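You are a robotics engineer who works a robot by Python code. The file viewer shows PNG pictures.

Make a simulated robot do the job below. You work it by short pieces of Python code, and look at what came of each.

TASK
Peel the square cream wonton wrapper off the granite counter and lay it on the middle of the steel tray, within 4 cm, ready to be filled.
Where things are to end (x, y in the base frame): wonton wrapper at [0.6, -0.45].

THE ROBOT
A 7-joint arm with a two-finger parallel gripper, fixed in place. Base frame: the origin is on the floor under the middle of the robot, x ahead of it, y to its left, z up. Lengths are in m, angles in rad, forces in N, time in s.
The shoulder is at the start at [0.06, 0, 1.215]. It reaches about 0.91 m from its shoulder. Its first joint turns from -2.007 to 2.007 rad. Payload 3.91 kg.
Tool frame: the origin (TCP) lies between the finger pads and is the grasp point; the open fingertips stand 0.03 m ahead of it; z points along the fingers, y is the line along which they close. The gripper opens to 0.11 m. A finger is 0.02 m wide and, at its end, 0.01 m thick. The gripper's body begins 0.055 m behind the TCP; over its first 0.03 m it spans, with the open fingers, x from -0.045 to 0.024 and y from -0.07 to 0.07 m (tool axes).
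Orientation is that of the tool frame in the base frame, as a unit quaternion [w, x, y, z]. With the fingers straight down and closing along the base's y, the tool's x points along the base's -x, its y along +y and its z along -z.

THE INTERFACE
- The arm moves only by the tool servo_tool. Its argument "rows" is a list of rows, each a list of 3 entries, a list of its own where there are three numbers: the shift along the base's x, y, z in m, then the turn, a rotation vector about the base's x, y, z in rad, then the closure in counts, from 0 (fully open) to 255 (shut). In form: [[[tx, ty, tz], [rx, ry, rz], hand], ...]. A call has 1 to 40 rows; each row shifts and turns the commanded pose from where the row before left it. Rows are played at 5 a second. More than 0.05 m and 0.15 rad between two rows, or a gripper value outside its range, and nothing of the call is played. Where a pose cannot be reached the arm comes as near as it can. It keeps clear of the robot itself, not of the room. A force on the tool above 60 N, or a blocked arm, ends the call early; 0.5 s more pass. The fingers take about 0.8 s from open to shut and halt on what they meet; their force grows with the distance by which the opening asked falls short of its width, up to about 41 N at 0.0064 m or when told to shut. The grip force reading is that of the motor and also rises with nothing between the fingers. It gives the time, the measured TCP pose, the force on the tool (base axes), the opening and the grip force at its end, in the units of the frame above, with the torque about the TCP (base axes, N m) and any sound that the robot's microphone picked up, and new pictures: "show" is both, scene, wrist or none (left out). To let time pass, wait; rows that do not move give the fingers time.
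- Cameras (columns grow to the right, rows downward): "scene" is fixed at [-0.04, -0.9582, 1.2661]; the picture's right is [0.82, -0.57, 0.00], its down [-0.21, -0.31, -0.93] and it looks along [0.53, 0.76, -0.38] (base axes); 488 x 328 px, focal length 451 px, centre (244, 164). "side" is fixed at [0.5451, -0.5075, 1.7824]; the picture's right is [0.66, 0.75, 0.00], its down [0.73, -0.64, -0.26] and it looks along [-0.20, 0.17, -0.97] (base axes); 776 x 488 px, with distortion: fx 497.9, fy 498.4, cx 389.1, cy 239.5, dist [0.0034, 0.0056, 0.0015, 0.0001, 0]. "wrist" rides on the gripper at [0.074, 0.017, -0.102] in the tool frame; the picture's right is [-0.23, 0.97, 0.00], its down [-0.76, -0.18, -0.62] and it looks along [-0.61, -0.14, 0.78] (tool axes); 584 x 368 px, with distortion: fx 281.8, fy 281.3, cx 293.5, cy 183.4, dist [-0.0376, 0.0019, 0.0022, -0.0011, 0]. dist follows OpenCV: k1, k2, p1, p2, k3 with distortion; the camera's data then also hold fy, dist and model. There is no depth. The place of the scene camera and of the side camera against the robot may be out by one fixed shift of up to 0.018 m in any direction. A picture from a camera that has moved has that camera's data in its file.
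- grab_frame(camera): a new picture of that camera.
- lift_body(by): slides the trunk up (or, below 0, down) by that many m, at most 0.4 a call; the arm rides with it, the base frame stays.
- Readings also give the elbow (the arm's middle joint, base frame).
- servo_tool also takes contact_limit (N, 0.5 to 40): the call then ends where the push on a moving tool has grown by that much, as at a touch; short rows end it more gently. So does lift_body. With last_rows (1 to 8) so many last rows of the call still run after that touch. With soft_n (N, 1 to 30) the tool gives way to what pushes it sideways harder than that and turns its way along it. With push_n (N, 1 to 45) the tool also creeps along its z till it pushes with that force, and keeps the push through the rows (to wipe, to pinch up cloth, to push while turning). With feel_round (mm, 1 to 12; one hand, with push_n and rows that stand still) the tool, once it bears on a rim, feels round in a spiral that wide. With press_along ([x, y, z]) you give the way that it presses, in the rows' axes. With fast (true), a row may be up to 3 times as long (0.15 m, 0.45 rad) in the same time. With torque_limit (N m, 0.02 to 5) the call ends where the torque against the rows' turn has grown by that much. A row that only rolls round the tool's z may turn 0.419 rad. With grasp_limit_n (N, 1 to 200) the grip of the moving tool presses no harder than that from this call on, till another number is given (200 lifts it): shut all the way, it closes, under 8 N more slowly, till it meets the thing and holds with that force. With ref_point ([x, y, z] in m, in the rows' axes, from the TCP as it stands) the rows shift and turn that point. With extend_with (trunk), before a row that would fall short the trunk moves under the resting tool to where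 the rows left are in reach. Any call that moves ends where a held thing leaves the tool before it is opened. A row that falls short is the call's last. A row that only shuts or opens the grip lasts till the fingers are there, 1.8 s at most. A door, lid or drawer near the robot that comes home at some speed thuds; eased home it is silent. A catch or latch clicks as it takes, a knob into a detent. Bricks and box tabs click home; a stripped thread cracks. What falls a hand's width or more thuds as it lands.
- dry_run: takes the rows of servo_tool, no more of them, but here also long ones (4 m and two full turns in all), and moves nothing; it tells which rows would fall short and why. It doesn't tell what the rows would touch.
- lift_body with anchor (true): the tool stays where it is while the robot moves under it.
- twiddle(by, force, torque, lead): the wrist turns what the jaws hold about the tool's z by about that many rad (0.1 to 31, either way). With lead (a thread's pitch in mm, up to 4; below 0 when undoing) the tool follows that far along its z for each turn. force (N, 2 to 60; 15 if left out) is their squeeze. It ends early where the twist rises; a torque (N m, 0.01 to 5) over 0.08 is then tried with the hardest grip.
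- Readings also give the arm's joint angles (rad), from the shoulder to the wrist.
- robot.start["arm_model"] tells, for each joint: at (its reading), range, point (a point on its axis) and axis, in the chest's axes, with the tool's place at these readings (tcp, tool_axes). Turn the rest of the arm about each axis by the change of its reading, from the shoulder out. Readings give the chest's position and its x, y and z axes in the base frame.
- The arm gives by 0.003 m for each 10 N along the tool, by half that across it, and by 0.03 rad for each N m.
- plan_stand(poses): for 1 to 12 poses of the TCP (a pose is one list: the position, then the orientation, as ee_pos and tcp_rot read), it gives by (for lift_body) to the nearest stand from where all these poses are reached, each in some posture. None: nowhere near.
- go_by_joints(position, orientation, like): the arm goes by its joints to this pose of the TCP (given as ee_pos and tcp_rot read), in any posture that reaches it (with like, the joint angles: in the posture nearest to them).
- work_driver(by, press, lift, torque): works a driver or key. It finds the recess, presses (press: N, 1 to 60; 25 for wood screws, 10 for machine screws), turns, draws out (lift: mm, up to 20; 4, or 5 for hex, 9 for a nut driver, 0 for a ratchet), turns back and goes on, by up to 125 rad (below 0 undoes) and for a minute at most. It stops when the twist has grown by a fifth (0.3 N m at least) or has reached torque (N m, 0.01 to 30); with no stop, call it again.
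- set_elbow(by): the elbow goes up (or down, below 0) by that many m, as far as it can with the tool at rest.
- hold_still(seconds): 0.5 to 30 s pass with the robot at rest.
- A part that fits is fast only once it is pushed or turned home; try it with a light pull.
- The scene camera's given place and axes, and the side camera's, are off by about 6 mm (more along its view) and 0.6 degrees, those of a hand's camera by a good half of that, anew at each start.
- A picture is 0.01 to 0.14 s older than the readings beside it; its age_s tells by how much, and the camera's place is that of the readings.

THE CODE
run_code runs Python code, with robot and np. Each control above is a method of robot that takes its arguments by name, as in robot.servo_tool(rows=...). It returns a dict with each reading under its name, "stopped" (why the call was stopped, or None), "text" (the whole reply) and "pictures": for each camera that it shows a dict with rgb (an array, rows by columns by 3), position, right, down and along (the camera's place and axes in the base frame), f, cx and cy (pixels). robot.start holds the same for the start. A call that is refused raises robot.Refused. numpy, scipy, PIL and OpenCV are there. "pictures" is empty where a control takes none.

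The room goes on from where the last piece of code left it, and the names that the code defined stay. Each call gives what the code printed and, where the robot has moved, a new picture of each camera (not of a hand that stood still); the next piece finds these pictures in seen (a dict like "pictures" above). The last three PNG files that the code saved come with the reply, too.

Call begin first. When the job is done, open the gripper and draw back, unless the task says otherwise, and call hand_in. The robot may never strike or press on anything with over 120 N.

Request:
begin()

```text
The code runs in /workdir/runs/start0.
clock: 0.0
ee_pos: [0.3938, -0.0573, 1.0951]
tcp_rot: [0.0, 0.0, 1.0, 0.0]
contact_force: [0.0, -0.4, 0.0]
torque: [0.01, -0.02, 0.02]
finger_gap: 0.1098
grip_force: 0.0
joint angles: [0.325, 0.365, 0.182, 2.339, -0.15, 0.447, -0.021]
elbow: [0.2242, -0.0496, 1.5687]
trunk travel left (down, up): [-0.8, 0.19]
chest position: [0.0004, -0.0004, 1.2154]
chest axes: [[1.0, 0.0002, -0.0002], [-0.0002, 1.0, 0.0], [0.0002, 0.0, 1.0]]
at 0 s; pictures: scene, wrist, side
```

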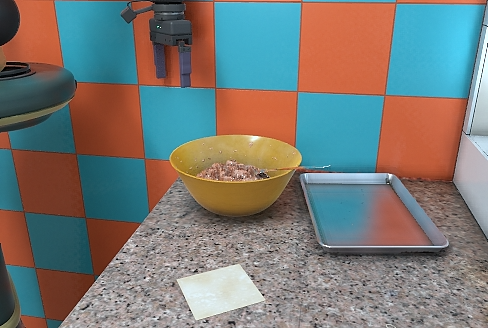

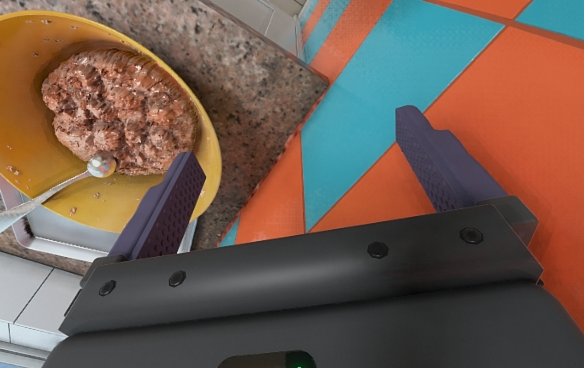

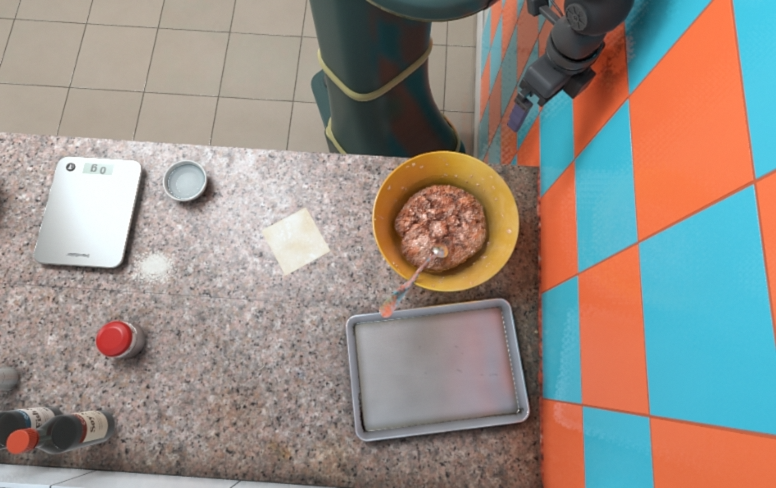

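```python
import cv2, json
from PIL import Image
st=robot.start
print({k:v for k,v in st.items() if k not in('pictures',)})
for c,p in st['pictures'].items():
    print(c,{k:(v if k!='rgb' else v.shape) for k,v in p.items()})
def save(img,name,box=None,s=1):
    im=Image.fromarray(np.asarray(img).astype(np.uint8))
    if box: im=im.crop(box)
    im=im.resize((int(im.width*s),int(im.height*s)),Image.LANCZOS); im.save(name)
P=st['pictures']
save(P['scene']['rgb'],'a.png',(150,230,310,328),6)
save(P['side']['rgb'],'b.png',(230,180,370,300),7)
save(P['side']['rgb'],'c.png',(300,130,580,460),3)
```

```text
{'stopped': None, 'text': 'clock: 0.0\nee_pos: [0.3938, -0.0573, 1.0951]\ntcp_rot: [0.0, 0.0, 1.0, 0.0]\ncontact_force: [0.0, -0.4, 0.0]\ntorque: [0.01, -0.02, 0.02]\nfinger_gap: 0.1098\ngrip_force: 0.0\njoint angles: [0.325, 0.365, 0.182, 2.339, -0.15, 0.447, -0.021]\nelbow: [0.2242, -0.0496, 1.5687]\ntrunk travel left (down, up): [-0.8, 0.19]\nchest position: [0.0004, -0.0004, 1.2154]\nchest axes: [[1.0, 0.0002, -0.0002], [-0.0002, 1.0, 0.0], [0.0002, 0.0, 1.0]]', 'clock': 0.0, 'ee_pos': [0.3938, -0.0573, 1.0951], 'tcp_rot': [0.0, 0.0, 1.0, 0.0], 'contact_force': [0.0, -0.4, 0.0], 'torque': [0.01, -0.02, 0.02], 'finger_gap': 0.1098, 'grip_force': 0.0, 'joint angles': [0.325, 0.365, 0.182, 2.339, -0.15, 0.447, -0.021], 'elbow': [0.2242, -0.0496, 1.5687], 'trunk travel left (down, up)': [-0.8, 0.19], 'chest position': [0.0004, -0.0004, 1.2154], 'chest axes': [[1.0, 0.0002, -0.0002], [-0.0002, 1.0, 0.0], [0.0002, 0.0, 1.0]], 'arm_model': {'at': [0.32498, 0.36495, 0.18082, 2.33892, -0.15027, 0.4475, -0.02042], 'range': [[-1.95477, 1.95477], [-0.31416, 2.70526], [-2.56563, 2.56563], [0.03491, 2.56563], [-2.86234, 2.86234], [-2.00713, 2.00713], [-3.00197, 3.00197]], 'point': [[0.0598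, 0.0, -0.0998], [0.0598, 0.0, 0.0002], [0.0992, -0.0133, 0.1091], [0.226, -0.0489, 0.35], [0.3025, -0.0561, 0.2762], [0.3941, -0.0581, 0.0852], [0.3941, -0.0581, 0.0152]], 'axis': [[0.0002, 0.0, -1.0], [0.3194, 0.9476, 0.0001], [0.3381, -0.114, 0.9342], [0.1549, 0.9858, 0.0643], [0.4326, -0.0092, -0.9015], [0.0201, 0.9998, -0.0006], [0.0001, -0.0006, -1.0]], 'slides': [False, False, False, False, False, False, False], 'tcp': [0.3941, -0.0582, -0.1198], 'tool_axes': [[-1.0, -0.0003, -0.0001], [-0.0003, 1.0, -0.0006], [0.0001, -0.0006, -1.0]]}}
scene {'position': array([-0.04  , -0.9582,  1.2661]), 'right': array([ 0.8232, -0.5678,  0.    ]), 'down': array([-0.2149, -0.3116, -0.9256]), 'along': array([ 0.5256,  0.7619, -0.3785]), 'f': 450.6, 'cx': 244.0, 'cy': 164.0, 'age_s': 0.129, 'rgb': (328, 488, 3)}
wrist {'position': array([ 0.3189, -0.0408,  1.1966]), 'right': array([ 0.2275,  0.9738, -0.0018]), 'down': array([ 0.7614, -0.1767,  0.6237]), 'along': array([ 0.607 , -0.1433, -0.7817]), 'f': 281.8, 'cx': 293.5, 'cy': 183.4, 'fy': 281.3, 'dist': array([-0.0376,  0.0019,  0.0022, -0.0011,  0.    ]), 'model': 'radial', 'age_s': 0.135, 'rgb': (368, 584, 3)}
side {'position': array([ 0.5451, -0.5075,  1.7824]), 'right': array([0.6584, 0.7527, 0.    ]), 'down': array([ 0.7269, -0.6358, -0.2597]), 'along': array([-0.1955,  0.171 , -0.9657]), 'f': 497.9, 'cx': 389.1, 'cy': 239.5, 'fy': 498.4, 'dist': array([0.0034, 0.0056, 0.0015, 0.0001, 0.    ]), 'model': 'radial', 'age_s': 0.122, 'rgb': (488, 776, 3)}
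at 0 s; pictures: a.png, b.png, c.png
```

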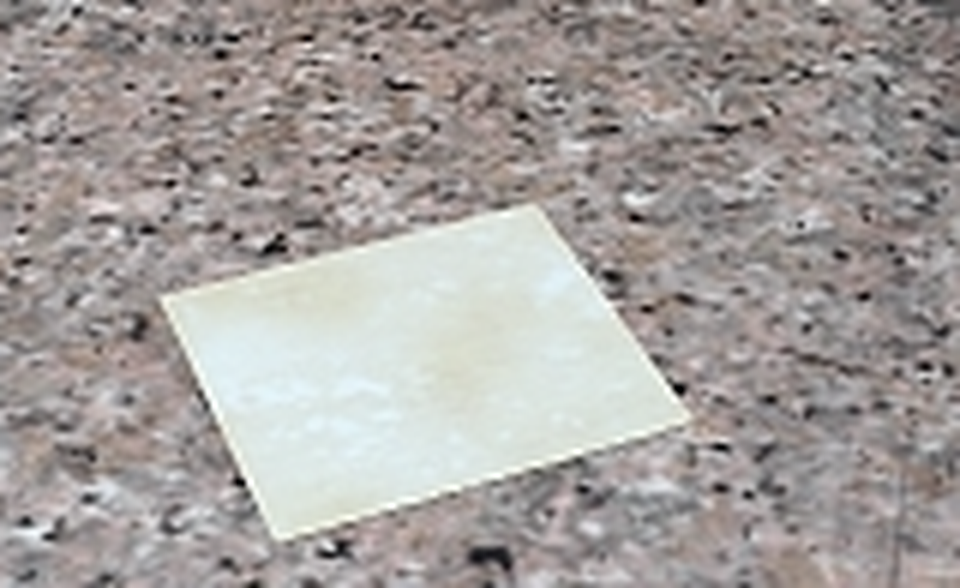

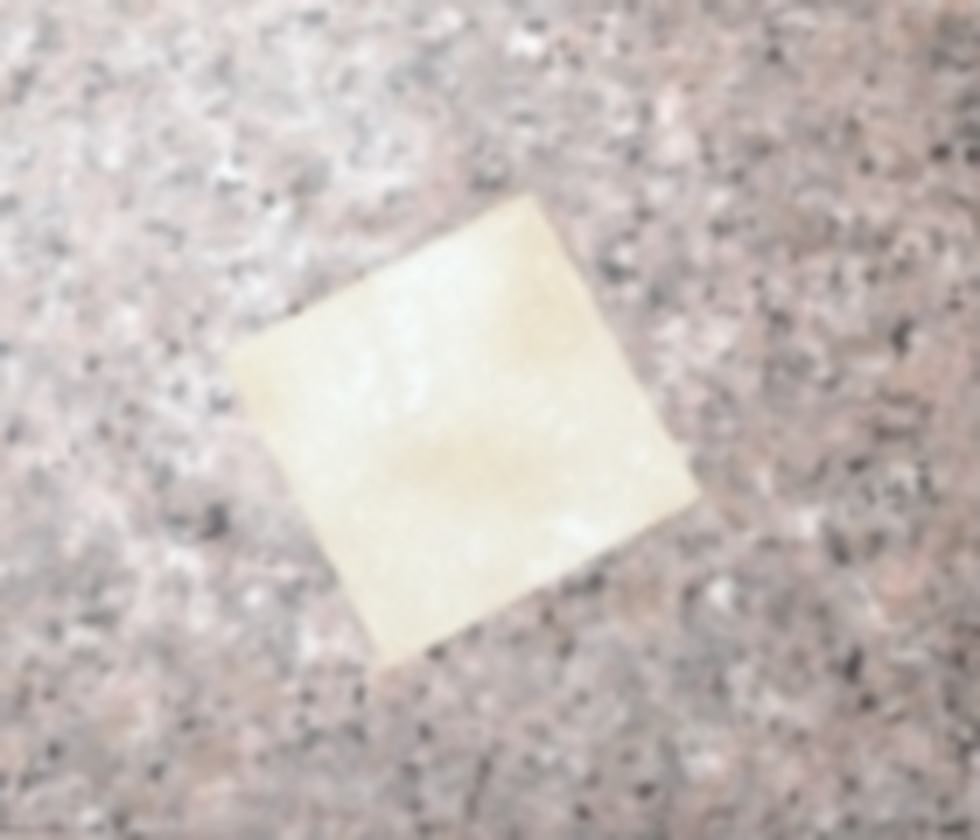

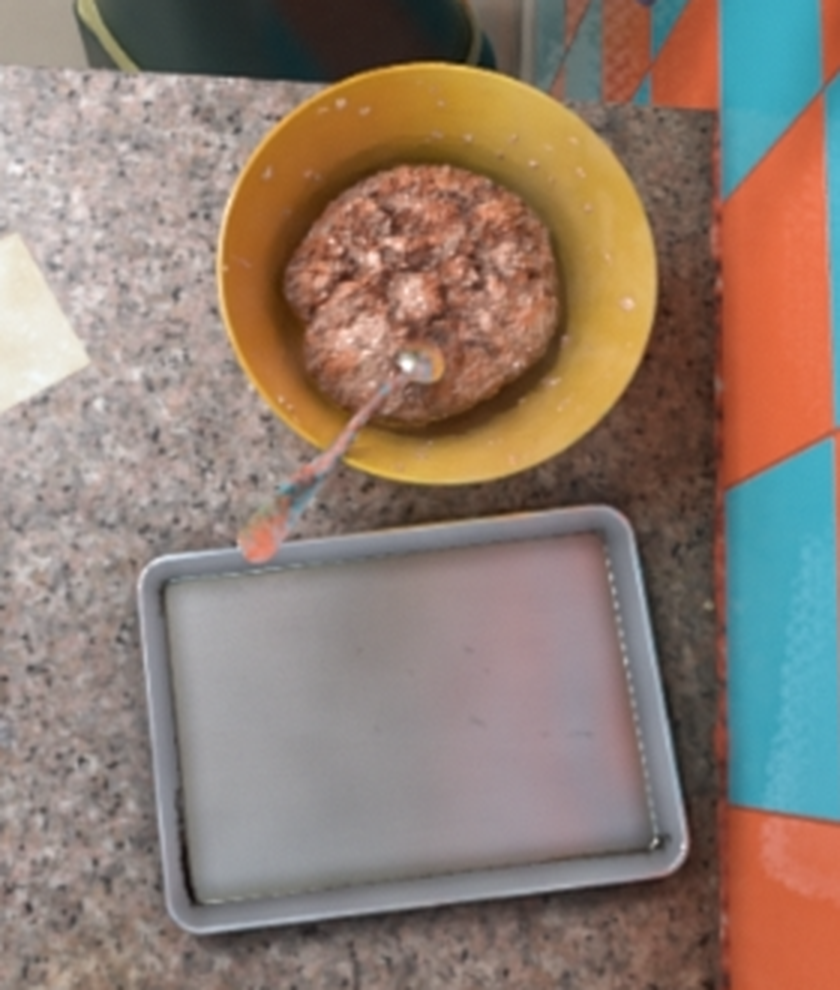

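```python
from scipy.spatial.transform import Rotation as R
np.set_printoptions(precision=4,suppress=True)
def Kd(p): return np.array([[p['f'],0,p['cx']],[0,p.get('fy',p['f']),p['cy']],[0,0,1.]]), np.array(p.get('dist',np.zeros(5)),float)
def ray(p,uv):
    K,d=Kd(p); x=cv2.undistortPoints(np.array([[uv]],float),K,d)[0,0]
    v=x[0]*np.array(p['right'])+x[1]*np.array(p['down'])+np.array(p['along']); return np.array(p['position']),v/np.linalg.norm(v)
def onz(p,uv,z):
    o,v=ray(p,uv); return o+v*(z-o[2])/v[2]
def proj(p,X):
    K,d=Kd(p); X=np.atleast_2d(X)-p['position']; M=np.array([p['right'],p['down'],p['along']])
    return cv2.projectPoints((X@M.T).reshape(-1,1,3),np.zeros(3),np.zeros(3),K,d)[0].reshape(-1,2)
def tri(obs):
    A=np.zeros((3,3));b=np.zeros(3);rs=[]
    for p,uv in obs:
        o,v=ray(p,uv);M=np.eye(3)-np.outer(v,v);A+=M;b+=M@o;rs.append((o,M))
    X=np.linalg.solve(A,b); return X,[float(np.linalg.norm(M@(X-o))) for o,M in rs]
sc=[(150+x/6-.5,230+y/6-.5) for x,y in[(160,298),(537,203),(692,420),(279,543)]]
sd=[(230+x/7-.5,180+y/7-.5) for x,y in[(530,192),(702,494),(385,670),(224,358)]]
C=[]
for a,b in zip(sc,sd):
    X,e=tri([(P['scene'],a),(P['side'],b)]);print(X,e);C.append(X)
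C=np.array(C);print(C.mean(0),[np.linalg.norm(C[i]-C[i-1]) for i in range(4)])
z0=C[:,2].mean()
for n,uv in dict(t1=(347,317),t2=(508,298),t3=(530,420),t4=(359,442),e1=(0,133),e2=(400,157),e3=(540,167),w=(541,450),cup=(185,182),flour=(155,266),jar=(125,340)).items(): print(n,onz(P['side'],uv,z0))
print('spoon',tri([(P['scene'],(330,167)),(P['side'],(385,315))]))
for uv in [(373,220),(445,151),(519,222),(445,291)]:print(onz(P['side'],uv,z0+.1))
```

```text
[ 0.1972 -0.4248  0.8417] [0.0036732965769661645, 0.003673296576966199]
[ 0.2986 -0.4451  0.8426] [0.004770512532808696, 0.0047705125328086195]
[ 0.2791 -0.5414  0.8432] [0.003962561472570854, 0.003962561472570779]
[ 0.1788 -0.5202  0.8411] [0.0038272664979059046, 0.003827266497905897]
[ 0.2385 -0.4829  0.8421] [np.float64(0.097226966401096), np.float64(0.10336284461214444), np.float64(0.09822197829092223), np.float64(0.1025417378031837)]
t1 [ 0.4159 -0.4995  0.8421]
t2 [ 0.5893 -0.2469  0.8421]
t3 [ 0.7695 -0.3709  0.8421]
t4 [ 0.5972 -0.6235  0.8421]
e1 [-0.347  -0.7958  0.8421]
e2 [ 0.2379 -0.2091  0.8421]
e3 [ 0.4419 -0.0092  0.8421]
w [ 0.8169 -0.3917  0.8421]
cup [-0.0069 -0.5718  0.8421]
flour [ 0.0974 -0.7149  0.8421]
jar [ 0.1773 -0.8355  0.8421]
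spoon (array([ 0.4759, -0.4568,  0.9733]), [0.005925134964118726, 0.00592513496411874])
[ 0.3294 -0.3567  0.9421]
[ 0.316  -0.1708  0.9421]
[ 0.5017 -0.1652  0.9421]
[ 0.5057 -0.3468  0.9421]
at 0 s; pictures: none, as the robot has not moved
```

```python
def Rq(q): return R.from_quat([q[1],q[2],q[3],q[0]])
def qR(r): q=r.as_quat(); return [q[3],q[0],q[1],q[2]]
DOWN=Rq([0,0,1,0])
def ori(yaw,tilt=0,pitch=0):
    # yaw about base z (deg); tilt about tool x; pitch about tool y
    return R.from_euler('z',yaw,degrees=True)*DOWN*R.from_euler('x',tilt,degrees=True)*R.from_euler('y',pitch,degrees=True)
S=dict(r=st,g=0)
def cur(): return np.array(S['r']['ee_pos']),Rq(S['r']['tcp_rot'])
def brief(r):
    print({k:r.get(k) for k in('stopped','clock','ee_pos','tcp_rot','contact_force','torque','finger_gap','grip_force','joint angles','elbow')})
def mkrows(p0,r0,p,r,g,step=.03,astep=.1):
    d=np.array(p)-p0; rv=(r*r0.inv()).as_rotvec()
    n=max(1,int(np.ceil(max(np.linalg.norm(d)/step,np.linalg.norm(rv)/astep))))
    return [[(d/n).tolist(),(rv/n).tolist(),g] for _ in range(n)]
def servo(rows,q=False,**k):
    r=robot.servo_tool(rows=rows,**k);S['r']=r;S['g']=rows[-1][2]
    if not q: brief(r)
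    return r
def move(p,r=None,g=None,step=.03,astep=.1,**k):
    p0,r0=cur(); r=r0 if r is None else r; g=S['g'] if g is None else g
    rows=mkrows(p0,r0,p,r,g,step,astep)
    for i in range(0,len(rows),40):
        o=servo(rows[i:i+40],**k)
        if o['stopped']: break
    return o
p0,r0=cur()
rows=mkrows(p0,r0,[0.24,-0.48,1.095],ori(-11.3),0)
print(robot.dry_run(rows=rows)['text'])
print(robot.plan_stand(poses=[[0.24,-0.44,0.87]+qR(ori(-11.3)),[0.24,-0.53,0.87]+qR(ori(-11.3)),[0.6,-0.45,1.0]+qR(ori(0)),[0.6,-0.45,0.87]+qR(ori(-35)),[0.6,-0.45,0.87]+qR(ori(55))])['text'])
```

```text
every row is in reach
by: None
at 0 s; pictures: scene, wrist, side
```

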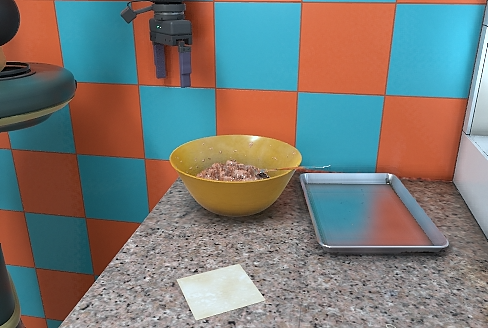

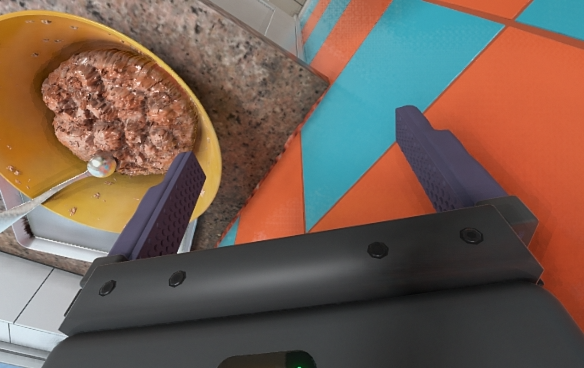

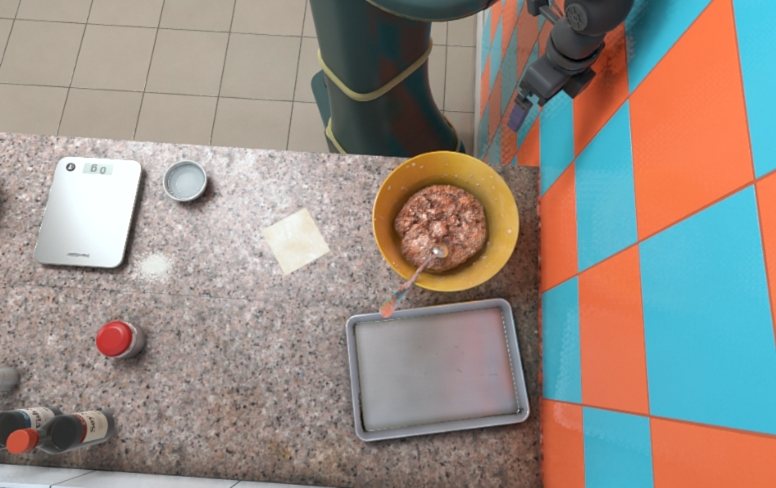

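```python
move([0.34,-0.13,1.10])
move([0.24,-0.48,1.08],ori(-11.3))
for nm,p,y,t in [('w1',[0.24,-0.44,0.87],-11,0),('w2',[0.24,-0.53,0.87],-11,0),('t hi',[0.6,-0.45,1.0],0,0),('t',[0.6,-0.45,0.87],-35,0),('t',[0.6,-0.45,0.87],55,0),('t',[0.6,-0.45,0.87],0,0),('t',[0.57,-0.49,0.87],-35,0),('t',[0.57,-0.49,0.87],-35,30),('t',[0.57,-0.49,0.87],-35,-30)]:
    print(nm,p,y,t,robot.plan_stand(poses=[p+qR(ori(y,t))])['text'], ori(y,t).apply([0,0,1]))
```

```text
{'stopped': None, 'clock': 1.2, 'ee_pos': [0.34, -0.1316, 1.0996], 'tcp_rot': [0.0, 0.0, 1.0, 0.0], 'contact_force': [0.1, 0.0, -0.1], 'torque': [0.0, -0.01, -0.03], 'finger_gap': 0.1098, 'grip_force': 0.2, 'joint angles': [0.6, 0.302, 0.183, 2.429, -0.131, 0.417, -0.305], 'elbow': [0.1903, -0.0802, 1.5736]}
{'stopped': None, 'clock': 4.4, 'ee_pos': [0.2387, -0.4796, 1.0812], 'tcp_rot': [-0.001, 0.098, 0.995, 0.001], 'contact_force': [-0.2, 0.1, 0.8], 'torque': [0.02, -0.01, -0.01], 'finger_gap': 0.1098, 'grip_force': 0.0, 'joint angles': [1.283, 0.689, 0.099, 1.717, -0.094, 0.742, -0.939], 'elbow': [0.1402, -0.2613, 1.4922]}
w1 [0.24, -0.44, 0.87] -11 0 by: 0.0 [ 0.  0. -1.]
w2 [0.24, -0.53, 0.87] -11 0 by: -0.1 [ 0.  0. -1.]
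t hi [0.6, -0.45, 1.0] 0 0 by: None [ 0.  0. -1.]
t [0.6, -0.45, 0.87] -35 0 by: None [ 0.  0. -1.]
t [0.6, -0.45, 0.87] 55 0 by: None [ 0.  0. -1.]
t [0.6, -0.45, 0.87] 0 0 by: None [ 0.  0. -1.]
t [0.57, -0.49, 0.87] -35 0 by: None [ 0.  0. -1.]
t [0.57, -0.49, 0.87] -35 30 by: None [-0.2868 -0.4096 -0.866 ]
t [0.57, -0.49, 0.87] -35 -30 by: None [ 0.2868  0.4096 -0.866 ]
at 4 s; pictures: scene, wrist, side
```

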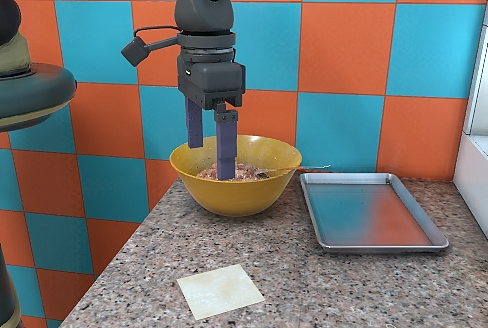

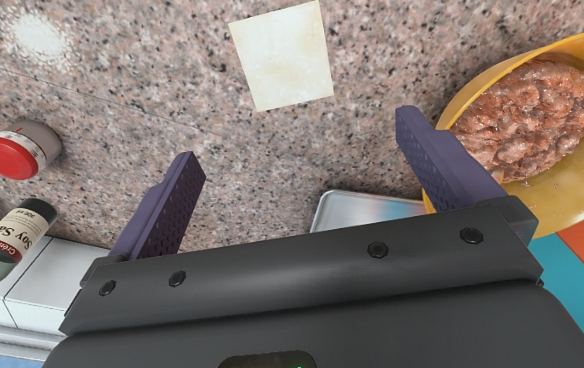

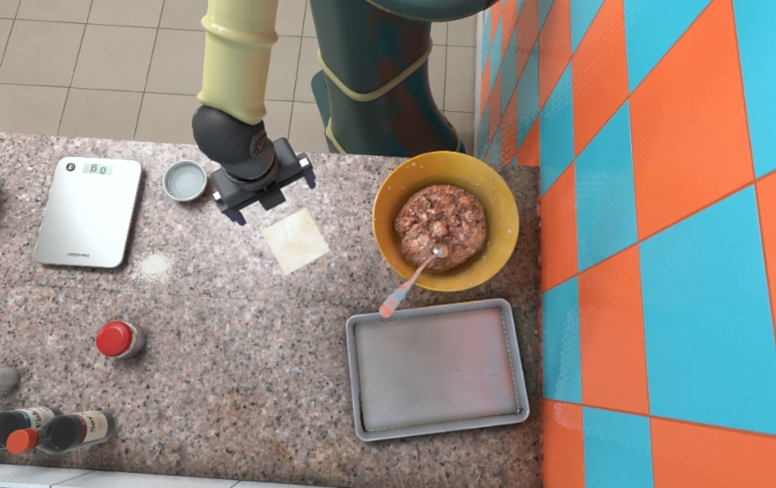

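```python
am=st['arm_model']
AT=np.array(am['at']);PT=np.array(am['point']);AX=np.array(am['axis']);AX/=np.linalg.norm(AX,axis=1)[:,None];RG=np.array(am['range'])
def fk(q,cz=1.2154):
    Rm=np.eye(3);t=np.zeros(3);pts=[]
    for i in range(7):
        pts.append(Rm@PT[i]+t)
        Ri=R.from_rotvec(AX[i]*(q[i]-AT[i])).as_matrix()
        t=t+Rm@(PT[i]-Ri@PT[i]);Rm=Rm@Ri
    off=np.array([0,0,cz])
    return Rm@np.array(am['tcp'])+t+off, R.from_matrix(Rm@np.array(am['tool_axes']).T), np.array(pts)+off
print(fk(S['r']['joint angles'],S['r']['chest position'][2])[0],S['r']['chest position'])
from scipy.optimize import least_squares
def ik(p,r,cz,q0=None):
    q0=np.array(S['r']['joint angles'] if q0 is None else q0)
    def f(q):
        a,b,_=fk(q,cz);return np.r_[(a-p)*10,(b*r.inv()).as_rotvec(),0.003*(q-q0)]
    s=least_squares(f,np.clip(q0,RG[:,0]+1e-3,RG[:,1]-1e-3),bounds=(RG[:,0],RG[:,1]))
    return s.x,np.linalg.norm(s.fun[:3])/10,np.linalg.norm(s.fun[3:6])
for q4 in [0.035,0.2,0.4,0.6,0.8,1.0,1.3]:
    q=AT.copy();q[3]=q4;pts=fk(q)[2];print(q4,np.linalg.norm(pts[5]-pts[1]))
def lean(dirdeg,a): 
    d=np.radians(dirdeg); return R.from_rotvec(np.radians(a)*np.array([np.sin(d),-np.cos(d),0]))
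print(lean(-40,20).apply([0,0,-1]))
for p in ([0.6,-0.45,0.87],[0.56,-0.42,0.87],[0.63,-0.48,0.97]):
  for a in (0,10,20,30,45):
    r=lean(-40,a)*ori(50)
    print(p,a,robot.plan_stand(poses=[p+qR(r)])['text'],ik(np.array(p),r,1.1))
W1=seen['wrist'];save(W1['rgb'],'a.png',(200,0,360,130),6)
```

```text
[ 0.238  -0.4803  1.0819] [0.0002, -0.0001, 1.2154]
0.035 0.7012872951626576
0.2 0.7041137488899271
0.4 0.7011950716602874
0.6 0.6913547372644094
0.8 0.6746947499468715
1.0 0.6513883107669666
1.3 0.6045182040679873
[ 0.262  -0.2198 -0.9397]
[0.6, -0.45, 0.87] 0 by: None (array([ 0.7168,  1.4726,  0.1657,  0.3051, -0.1685,  1.3679, -1.539 ]), np.float64(1.275448355253501e-05), np.float64(0.0002669793676891881))
[0.6, -0.45, 0.87] 10 by: -0.1 (array([ 0.785 ,  1.2405,  0.2444,  0.863 , -0.2931,  0.8898, -1.4299]), np.float64(1.0562581184291135e-06), np.float64(2.2841349676578082e-05))
[0.6, -0.45, 0.87] 20 by: -0.1 (array([ 0.8058,  1.146 ,  0.2359,  1.1217, -0.3798,  0.5611, -1.3276]), np.float64(4.801967839022639e-07), np.float64(7.661625109642118e-06))
[0.6, -0.45, 0.87] 30 by: -0.1 (array([ 0.7689,  1.0861,  0.1374,  1.3092, -0.4327,  0.2455, -1.2162]), np.float64(2.1396276642287804e-07), np.float64(5.322326108314307e-06))
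[0.6, -0.45, 0.87] 45 by: -0.1 (array([ 0.6343,  1.0653, -0.0957,  1.5059, -0.2171, -0.2189, -1.2873]), np.float64(3.2142497648780964e-07), np.float64(1.928410838756094e-05))
[0.56, -0.42, 0.87] 0 by: -0.1 (array([ 0.8079,  1.1868,  0.2616,  0.9831, -0.2885,  1.0032, -1.4224]), np.float64(8.362434745080502e-07), np.float64(2.0004420986738922e-05))
[0.56, -0.42, 0.87] 10 by: -0.1 (array([ 0.8325,  1.0933,  0.2632,  1.2211, -0.3605,  0.695 , -1.3412]), np.float64(4.0739080738061384e-07), np.float64(8.334231967364937e-06))
[0.56, -0.42, 0.87] 20 by: -0.1 (array([ 0.8173,  1.0268,  0.2055,  1.4085, -0.4299,  0.3947, -1.2419]), np.float64(1.8148128004912838e-07), np.float64(3.3168327109467626e-06))
[0.56, -0.42, 0.87] 30 by: -0.1 (array([ 0.7275,  0.9849,  0.0459,  1.5598, -0.4021,  0.0799, -1.1925]), np.float64(2.3054755422836636e-07), np.float64(1.3077435118126487e-05))
[0.56, -0.42, 0.87] 45 by: 0.0 (array([ 0.6284,  0.9904, -0.1016,  1.7269, -0.1414, -0.3631, -1.3687]), np.float64(4.0333594985633764e-07), np.float64(2.1888692167842866e-05))
[0.63, -0.48, 0.97] 0 by: None (array([ 0.7122,  1.3747,  0.131 ,  0.2161, -0.1314,  1.3754, -1.5567]), np.float64(0.008666595501655775), np.float64(0.1771442933290955))
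[0.63, -0.48, 0.97] 10 by: None (array([ 0.714 ,  1.3757,  0.1488,  0.2167, -0.1495,  1.3408, -1.5545]), np.float64(0.0017833843977246347), np.float64(0.036338497674352245))
[0.63, -0.48, 0.97] 20 by: None (array([ 0.7813,  1.1476,  0.2456,  0.7651, -0.2774,  0.9017, -1.4556]), np.float64(1.3033093384742619e-06), np.float64(2.767925215734047e-05))
[0.63, -0.48, 0.97] 30 by: 0.0 (array([ 0.8112,  1.0443,  0.2496,  1.0499, -0.3714,  0.5579, -1.3484]), np.float64(5.399466164735196e-07), np.float64(8.821594928485085e-06))
[0.63, -0.48, 0.97] 45 by: -0.1 (array([ 0.7285,  0.9647,  0.0518,  1.322 , -0.4017,  0.0758, -1.201 ]), np.float64(1.934957067471231e-07), np.float64(1.1081789302102049e-05))
at 4 s; pictures: scene, wrist, side, a.png
```

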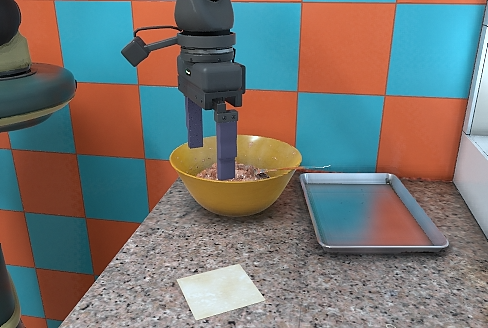

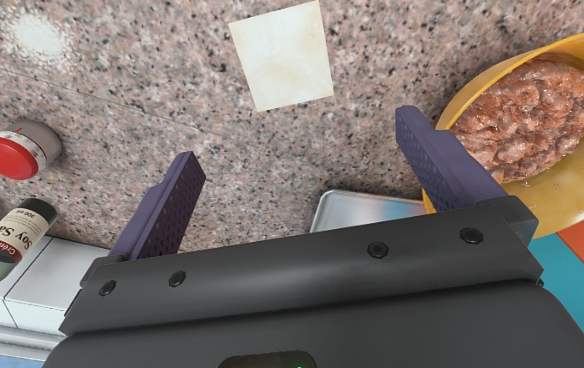

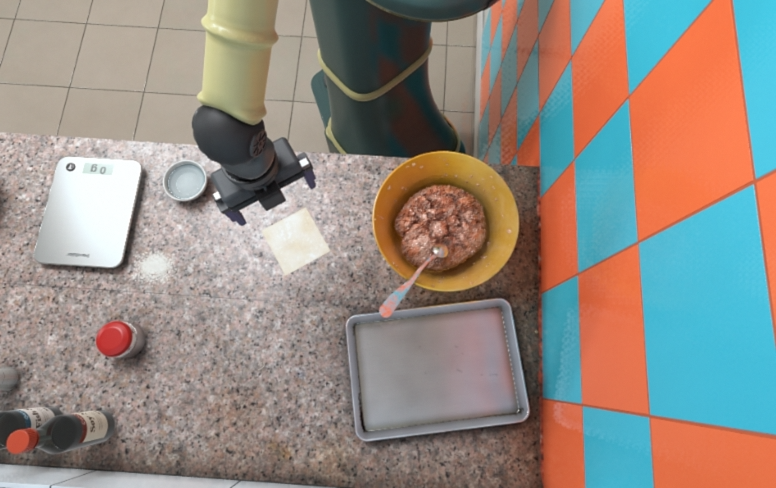

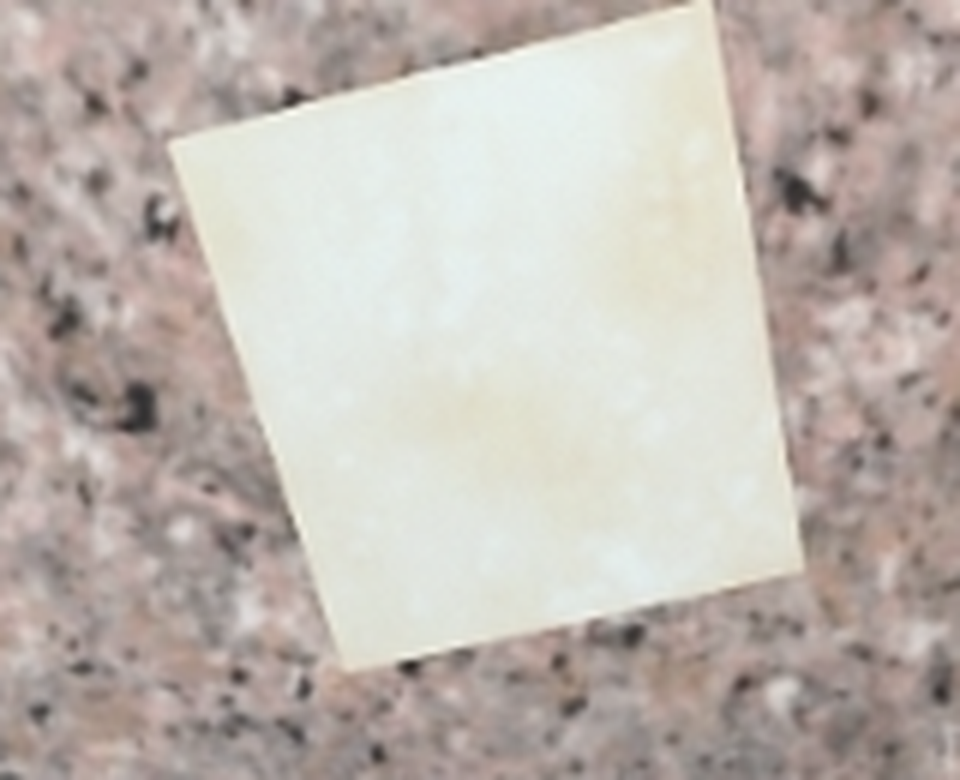

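```python
for z in (1.0,1.05,1.1,1.15):
    a=onz(P['side'],(440,21),z);b=onz(P['scene'],(76,86),z);print(z,a,np.hypot(*a[:2]),b,np.hypot(*b[:2]))
o,v=ray(P['scene'],(76,86));t=-(o[:2]@v[:2])/(v[:2]@v[:2]);print('tangent',o+t*v,np.hypot(*(o+t*v)[:2]))
w1=[(200+x/6-.5,y/6-.5) for x,y in[(710,-2),(804,571),(346,672),(168,143)]]
for u,a,b in zip(w1,sc,sd): print(onz(W1,u,z0),tri([(W1,u),(P['scene'],a),(P['side'],b)]))
```

```text
1.0 [ 0.1343 -0.0234  1.    ] 0.13632544046365175 [0.2719 0.2945 1.    ] 0.40082801464531337
1.05 [ 0.1606 -0.0543  1.05  ] 0.16949970207144058 [0.2133 0.0591 1.05  ] 0.22136221098896341
1.1 [ 0.1868 -0.0853  1.1   ] 0.20534908201725194 [ 0.1547 -0.1763  1.1   ] 0.23454899601482634
1.15 [ 0.2131 -0.1162  1.15  ] 0.2426909869910117 [ 0.0961 -0.4117  1.15  ] 0.4227281710004962
tangent [ 0.187  -0.0466  1.0724] 0.1927288723364763
[ 0.2044 -0.4346  0.8421] (array([ 0.1995, -0.4294,  0.8455]), [0.006994085749592709, 0.0027016605774579225, 0.007488398760289713])
[ 0.3075 -0.4544  0.8421] (array([ 0.3003, -0.4494,  0.8477]), [0.006696765522795641, 0.004104231186255582, 0.008137088612284274])
[ 0.2882 -0.5518  0.8421] (array([ 0.2808, -0.5448,  0.8488]), [0.0063464206785918895, 0.004231176002898756, 0.0070261772574015165])
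[ 0.1851 -0.5315  0.8421] (array([ 0.1808, -0.5248,  0.8464]), [0.006764572405416215, 0.003329202974958098, 0.007636832350722503])
at 4 s; pictures: none, as the robot has not moved
```

```python
r=robot.lift_body(by=-0.10);S['r']=r;brief(r);print(r['chest position'])
views=[]
for p,y in [([0.19,-0.48,0.98],-11.3),([0.22,-0.53,0.94],-11.3),([0.22,-0.45,0.94],-11.3)]:
    move(p,ori(y));servo([[[0,0,0],[0,0,0],0]]*2,q=True)
    views.append(robot.grab_frame(camera='wrist')['pictures']['wrist'])
for i,v in enumerate(views): save(v['rgb'],f'v{i}.png',None,2)
```

```text
{'stopped': None, 'clock': 6.1, 'ee_pos': [0.2398, -0.4809, 0.9823], 'tcp_rot': [0.0, 0.098, 0.995, 0.0], 'contact_force': [0.2, 0.0, -0.5], 'torque': [-0.01, 0.01, 0.01], 'finger_gap': 0.1098, 'grip_force': 0.1, 'joint angles': [1.297, 0.688, 0.122, 1.717, -0.115, 0.744, -0.922], 'elbow': [0.14, -0.2665, 1.3935]}
[0.0004, -0.0014, 1.1132]
{'stopped': None, 'clock': 7.0, 'ee_pos': [0.1894, -0.4784, 0.9785], 'tcp_rot': [0.0, 0.098, 0.995, 0.0], 'contact_force': [0.3, -0.4, -0.4], 'torque': [-0.01, 0.02, -0.01], 'finger_gap': 0.1098, 'grip_force': 0.0, 'joint angles': [1.393, 0.661, 0.122, 1.787, -0.115, 0.702, -1.012], 'elbow': [0.1122, -0.2632, 1.3981]}
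{'stopped': None, 'clock': 8.5, 'ee_pos': [0.2204, -0.5303, 0.9415], 'tcp_rot': [-0.001, 0.098, 0.995, 0.001], 'contact_force': [0.1, -0.9, 0.6], 'torque': [0.02, 0.0, 0.01], 'finger_gap': 0.1098, 'grip_force': 0.0, 'joint angles': [1.344, 0.84, 0.11, 1.546, -0.12, 0.764, -0.988], 'elbow': [0.1348, -0.3021, 1.3467]}
{'stopped': None, 'clock': 10.1, 'ee_pos': [0.2191, -0.4479, 0.9398], 'tcp_rot': [-0.001, 0.098, 0.995, -0.002], 'contact_force': [-0.2, 0.0, -0.1], 'torque': [0.0, 0.01, 0.0], 'finger_gap': 0.1098, 'grip_force': 0.1, 'joint angles': [1.3, 0.696, 0.098, 1.885, -0.12, 0.564, -0.927], 'elbow': [0.1374, -0.2688, 1.3878]}
at 11 s; pictures: scene, wrist, side, v0.png, v1.png, v2.png
```

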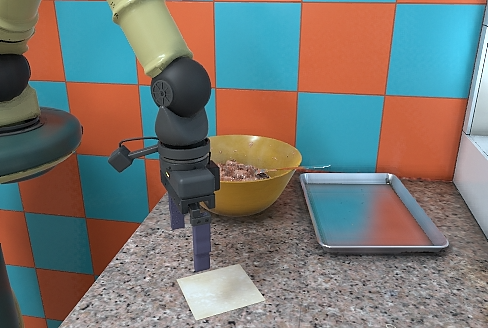

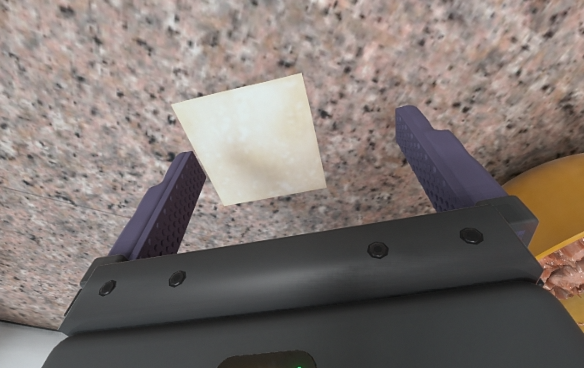

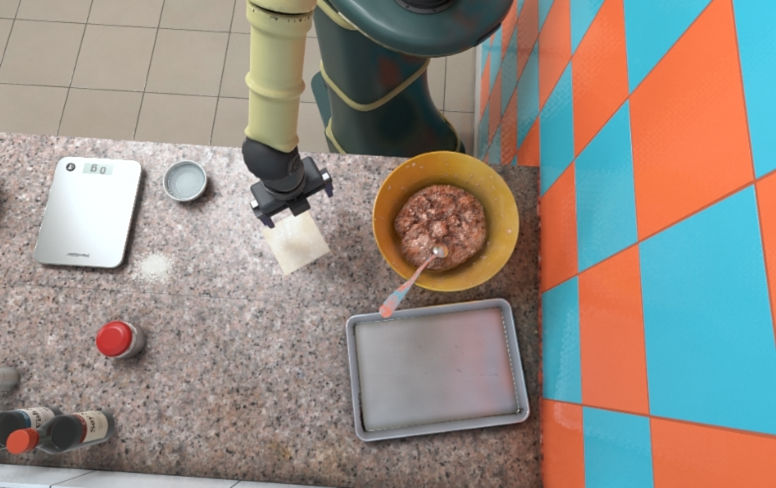

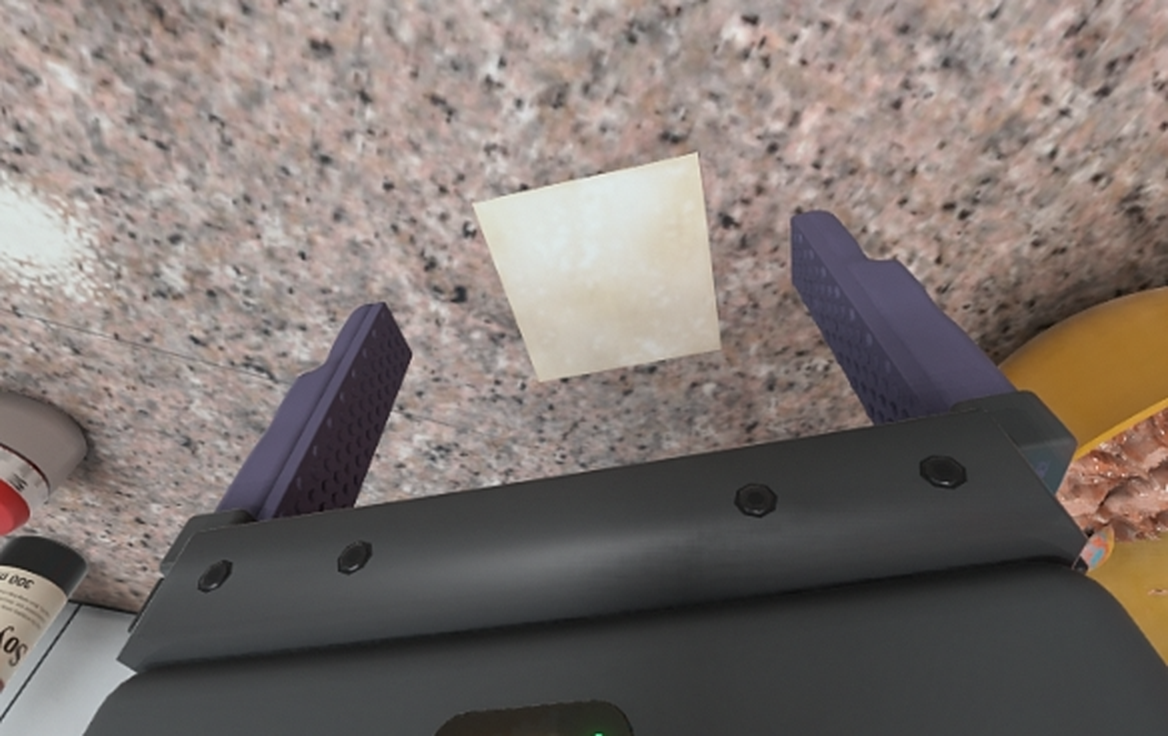

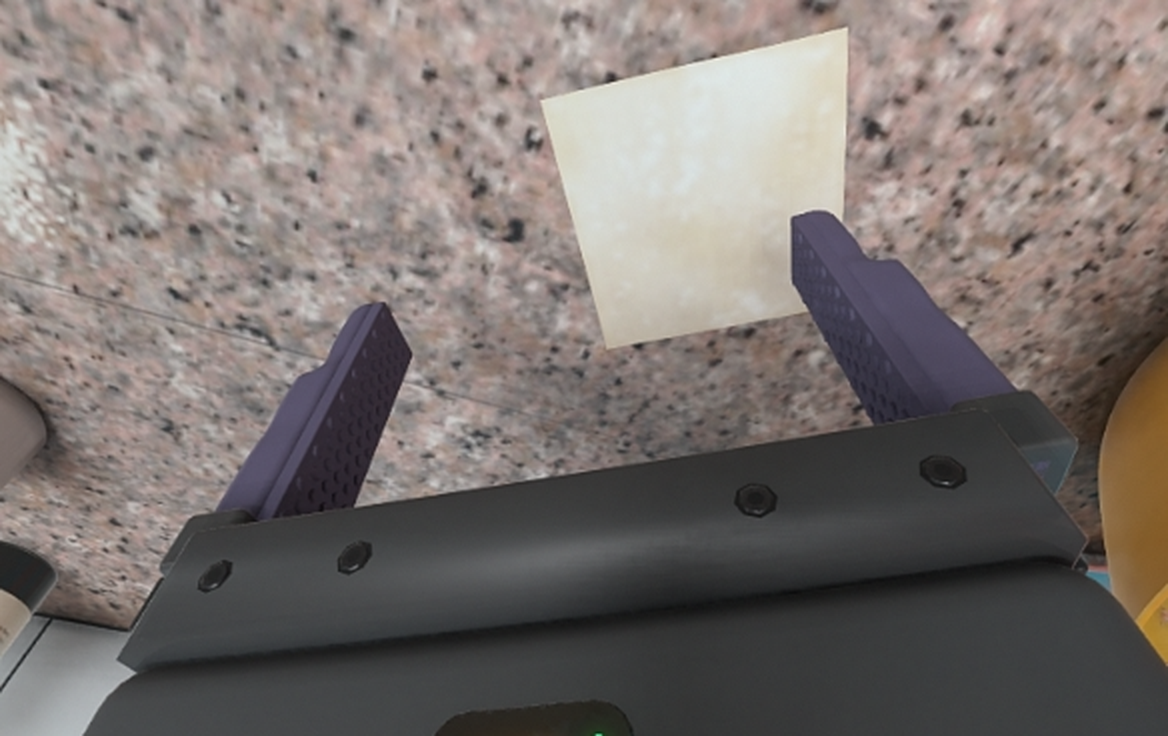

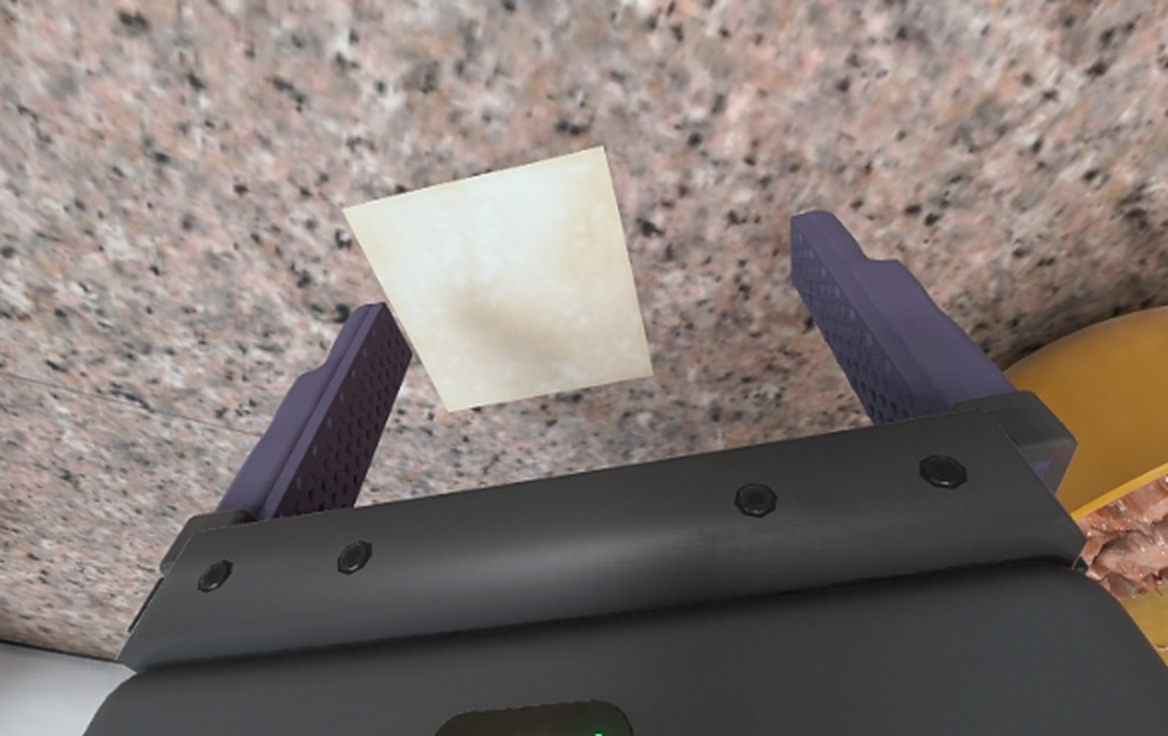

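```python
h=lambda L:[(x/2-.5,y/2-.5) for x,y in L]
vs=[h([(697,152),(721,349),(540,382),(473,203)]),h([(848,27),(843,306),(607,349),(541,100)]),h([(603,146),(653,375),(448,412),(343,209)])]
C=[]
for i in range(4):
    obs=[(W1,w1[i])]+[(views[k],vs[k][i]) for k in range(3) if not(k==1 and i==1)]
    X,e=tri(obs);print(X,np.array(e));C.append(X)
C=np.array(C);print(C.mean(0),[np.linalg.norm(C[i]-C[i-1]) for i in range(4)])
p,r=cur()
tips=np.array([[.01,.055,.03],[-.01,.055,.03],[.01,-.055,.03],[-.01,-.055,.03]])
print(proj(views[2],p+r.apply(tips))*2+1)
```

```text
[ 0.2036 -0.4353  0.8512] [0.0004 0.0007 0.0004 0.0007]
[ 0.3038 -0.4544  0.8505] [0.0004 0.0009 0.0013]
[ 0.2847 -0.5485  0.851 ] [0.0005 0.0011 0.0004 0.001 ]
[ 0.185  -0.5285  0.8514] [0.0007 0.0007 0.0001 0.0003]
[ 0.2442 -0.4917  0.851 ] [np.float64(0.0950490342679651), np.float64(0.10201619712415314), np.float64(0.0959936077757427), np.float64(0.1017205586474582)]
[[797.9807 209.2255]
 [798.4616 278.4429]
 [385.1493 296.7125]
 [415.1551 353.5078]]
at 11 s; pictures: none, as the robot has not moved
```

```python
move([0.24,-0.47,0.99],q=True)
p,r=cur()
rows=[[[0,0,0],[0,0,-np.pi/24],0] for _ in range(24)]
print(robot.dry_run(rows=rows)['text'])
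o=servo(rows)
for g in (150,180,200,230,245,253,200,255,180):
    o=servo([[[0,0,0],[0,0,0],g]]*3,q=True);print(g,o['finger_gap'],o['grip_force'],o['contact_force'])
for p,y,t in [([0.6,-0.40,0.88],180,0),([0.6,-0.48,0.98],180,0),([0.6,-0.45,0.98],180,0),([0.6,-0.42,0.98],180,0),([0.58,-0.48,0.98],180,0)]:
    print(p,ik(np.array(p),ori(y,t),1.113))
```

```text
every row is in reach
{'stopped': None, 'clock': 16.5, 'ee_pos': [0.2391, -0.4703, 0.9884], 'tcp_rot': [-0.001, 0.995, -0.101, -0.001], 'contact_force': [0.0, -1.1, 0.2], 'torque': [0.0, 0.01, -0.03], 'finger_gap': 0.1098, 'grip_force': 0.0, 'joint angles': [0.731, 0.775, -0.717, 1.749, 0.644, 0.871, 1.606], 'elbow': [0.2626, -0.2149, 1.3719]}
150 0.0455 0.1 [0.6, -0.7, -0.3]
180 0.0324 0.1 [0.0, 0.0, 0.0]
200 0.0236 0.1 [0.9, -0.4, -0.1]
230 0.0114 0.1 [0.8, -0.3, 0.4]
245 0.0043 0.1 [0.1, -0.5, -0.9]
253 0.0 31.9 [-0.9, 0.0, -0.3]
200 0.0241 0.0 [-0.8, 0.6, 0.0]
255 0.0 32.0 [0.1, 0.0, 0.5]
180 0.0318 0.0 [0.4, -1.8, -0.7]
[0.6, -0.4, 0.88] (array([ 0.425 ,  1.3157, -0.6329,  0.819 ,  0.6735,  1.1619,  2.2261]), np.float64(1.228804509142893e-06), np.float64(2.8911536403673017e-05))
[0.6, -0.48, 0.98] (array([ 0.6661,  1.3947, -0.6723,  0.2164,  0.6664,  1.4898,  2.3409]), np.float64(0.004249505808868614), np.float64(0.0871097484908119))
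[0.6, -0.45, 0.98] (array([ 0.633 ,  1.3928, -0.6803,  0.2184,  0.6682,  1.5677,  2.3716]), np.float64(0.0005036654449987918), np.float64(0.010287780489564963))
[0.6, -0.42, 0.98] (array([ 0.4831,  1.2359, -0.6673,  0.6475,  0.6369,  1.3845,  2.2687]), np.float64(1.993954477057075e-06), np.float64(4.578596871863106e-05))
[0.58, -0.48, 0.98] (array([ 0.6836,  1.394 , -0.6877,  0.2169,  0.677 ,  1.5501,  2.3207]), np.float64(0.0014144657297910901), np.float64(0.028925525195303895))
at 26 s; pictures: scene, wrist, side
```

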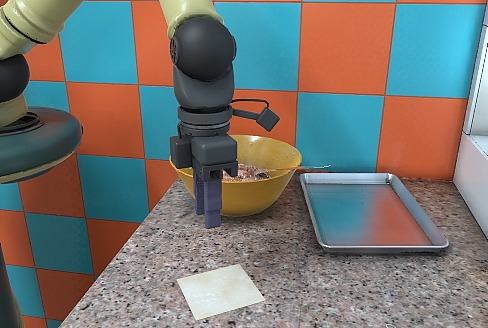

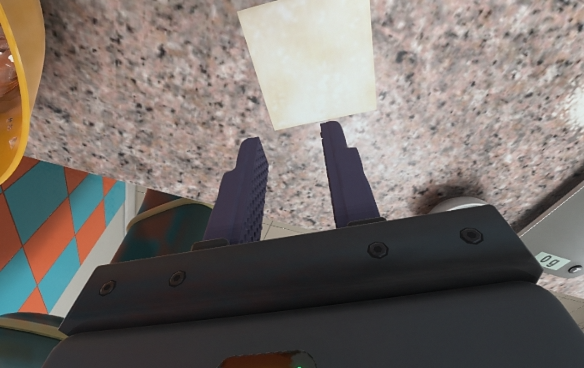

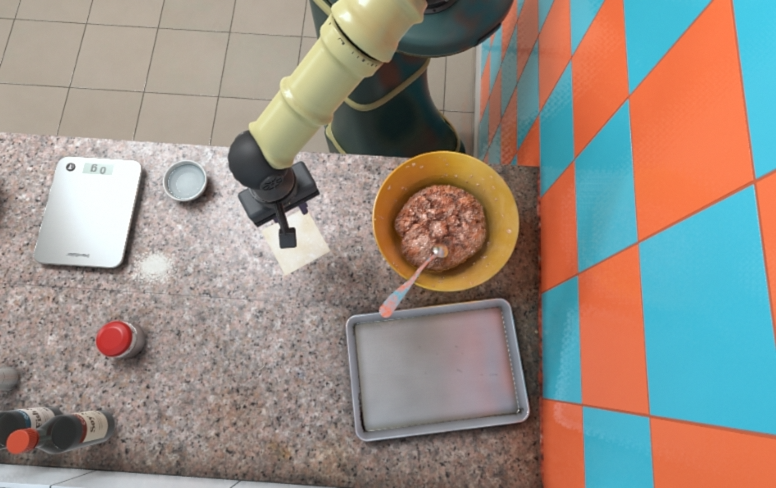

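```python
Z=[0,0,0]
r=robot.set_elbow(by=0.05);S['r']=r;brief(r)
for g in (248,200,250,200,251,200,252,200):
    o=servo([[Z,Z,g]]*3,q=True);print(g,o['finger_gap'],o['grip_force'])
for g in (255,180):
    o=servo([[Z,Z,g]]*3,q=True,grasp_limit_n=6);print('lim',g,o['finger_gap'],o['grip_force'])
YAW=180-11.0
move([0.15,-0.45,0.93],ori(YAW),q=True)
move([0.15,-0.45,0.890],ori(YAW),step=.01,contact_limit=4)
def still(t=0.6):
    r=robot.hold_still(seconds=t);S['r']=r;return r
r=still();print(r['ee_pos'],r['contact_force'],r['torque'])
o=servo([[[0,0,-0.0005],Z,180]]*30,contact_limit=2.5)
r=still(1);print(r['ee_pos'],r['tcp_rot'],r['contact_force'],r['torque'])
```

```text
{'stopped': None, 'clock': 27.3, 'ee_pos': [0.239, -0.4714, 0.99], 'tcp_rot': [-0.001, 0.995, -0.097, -0.001], 'contact_force': [0.7, 0.4, -1.0], 'torque': [-0.02, -0.01, -0.01], 'finger_gap': 0.0318, 'grip_force': 0.0, 'joint angles': [1.114, 0.66, -0.133, 1.747, 0.115, 0.745, 2.033], 'elbow': [0.1755, -0.2411, 1.3995]}
248 0.0018 0.0
200 0.0242 0.0
250 0.0022 0.0
200 0.024 0.1
251 0.0 31.8
200 0.0239 0.1
252 0.0 31.8
200 0.0242 0.0
lim 255 0.0001 7.7
lim 180 0.0322 0.1
{'stopped': None, 'clock': 42.4, 'ee_pos': [0.1504, -0.4508, 0.8883], 'tcp_rot': [0.0, 0.995, -0.096, -0.001], 'contact_force': [0.3, 1.0, -0.3], 'torque': [0.0, 0.01, 0.01], 'finger_gap': 0.0322, 'grip_force': 0.0, 'joint angles': [1.311, 0.784, -0.087, 1.946, 0.154, 0.419, 1.82], 'elbow': [0.1369, -0.2896, 1.3658]}
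[0.1505, -0.4508, 0.8887] [0.0, 0.3, 0.1] [0.01, -0.03, -0.03]
{'stopped': "stopped in row 22: the force on the tool changed by as much as was asked; the commanded pose now lies on the row's line, as far along as the tool got", 'clock': 48.0, 'ee_pos': [0.1509, -0.4508, 0.8795], 'tcp_rot': [0.0, 0.995, -0.096, -0.001], 'contact_force': [0.3, 0.4, 0.5], 'torque': [0.04, 0.0, 0.01], 'finger_gap': 0.0322, 'grip_force': 0.8, 'joint angles': [1.311, 0.805, -0.086, 1.943, 0.159, 0.401, 1.817], 'elbow': [0.1344, -0.2961, 1.3552]}
[0.1509, -0.4508, 0.8795] [0.0, 0.995, -0.096, -0.001] [0.1, 0.5, 1.1] [0.05, 0.03, 0.01]
at 49 s; pictures: scene, wrist, side
```

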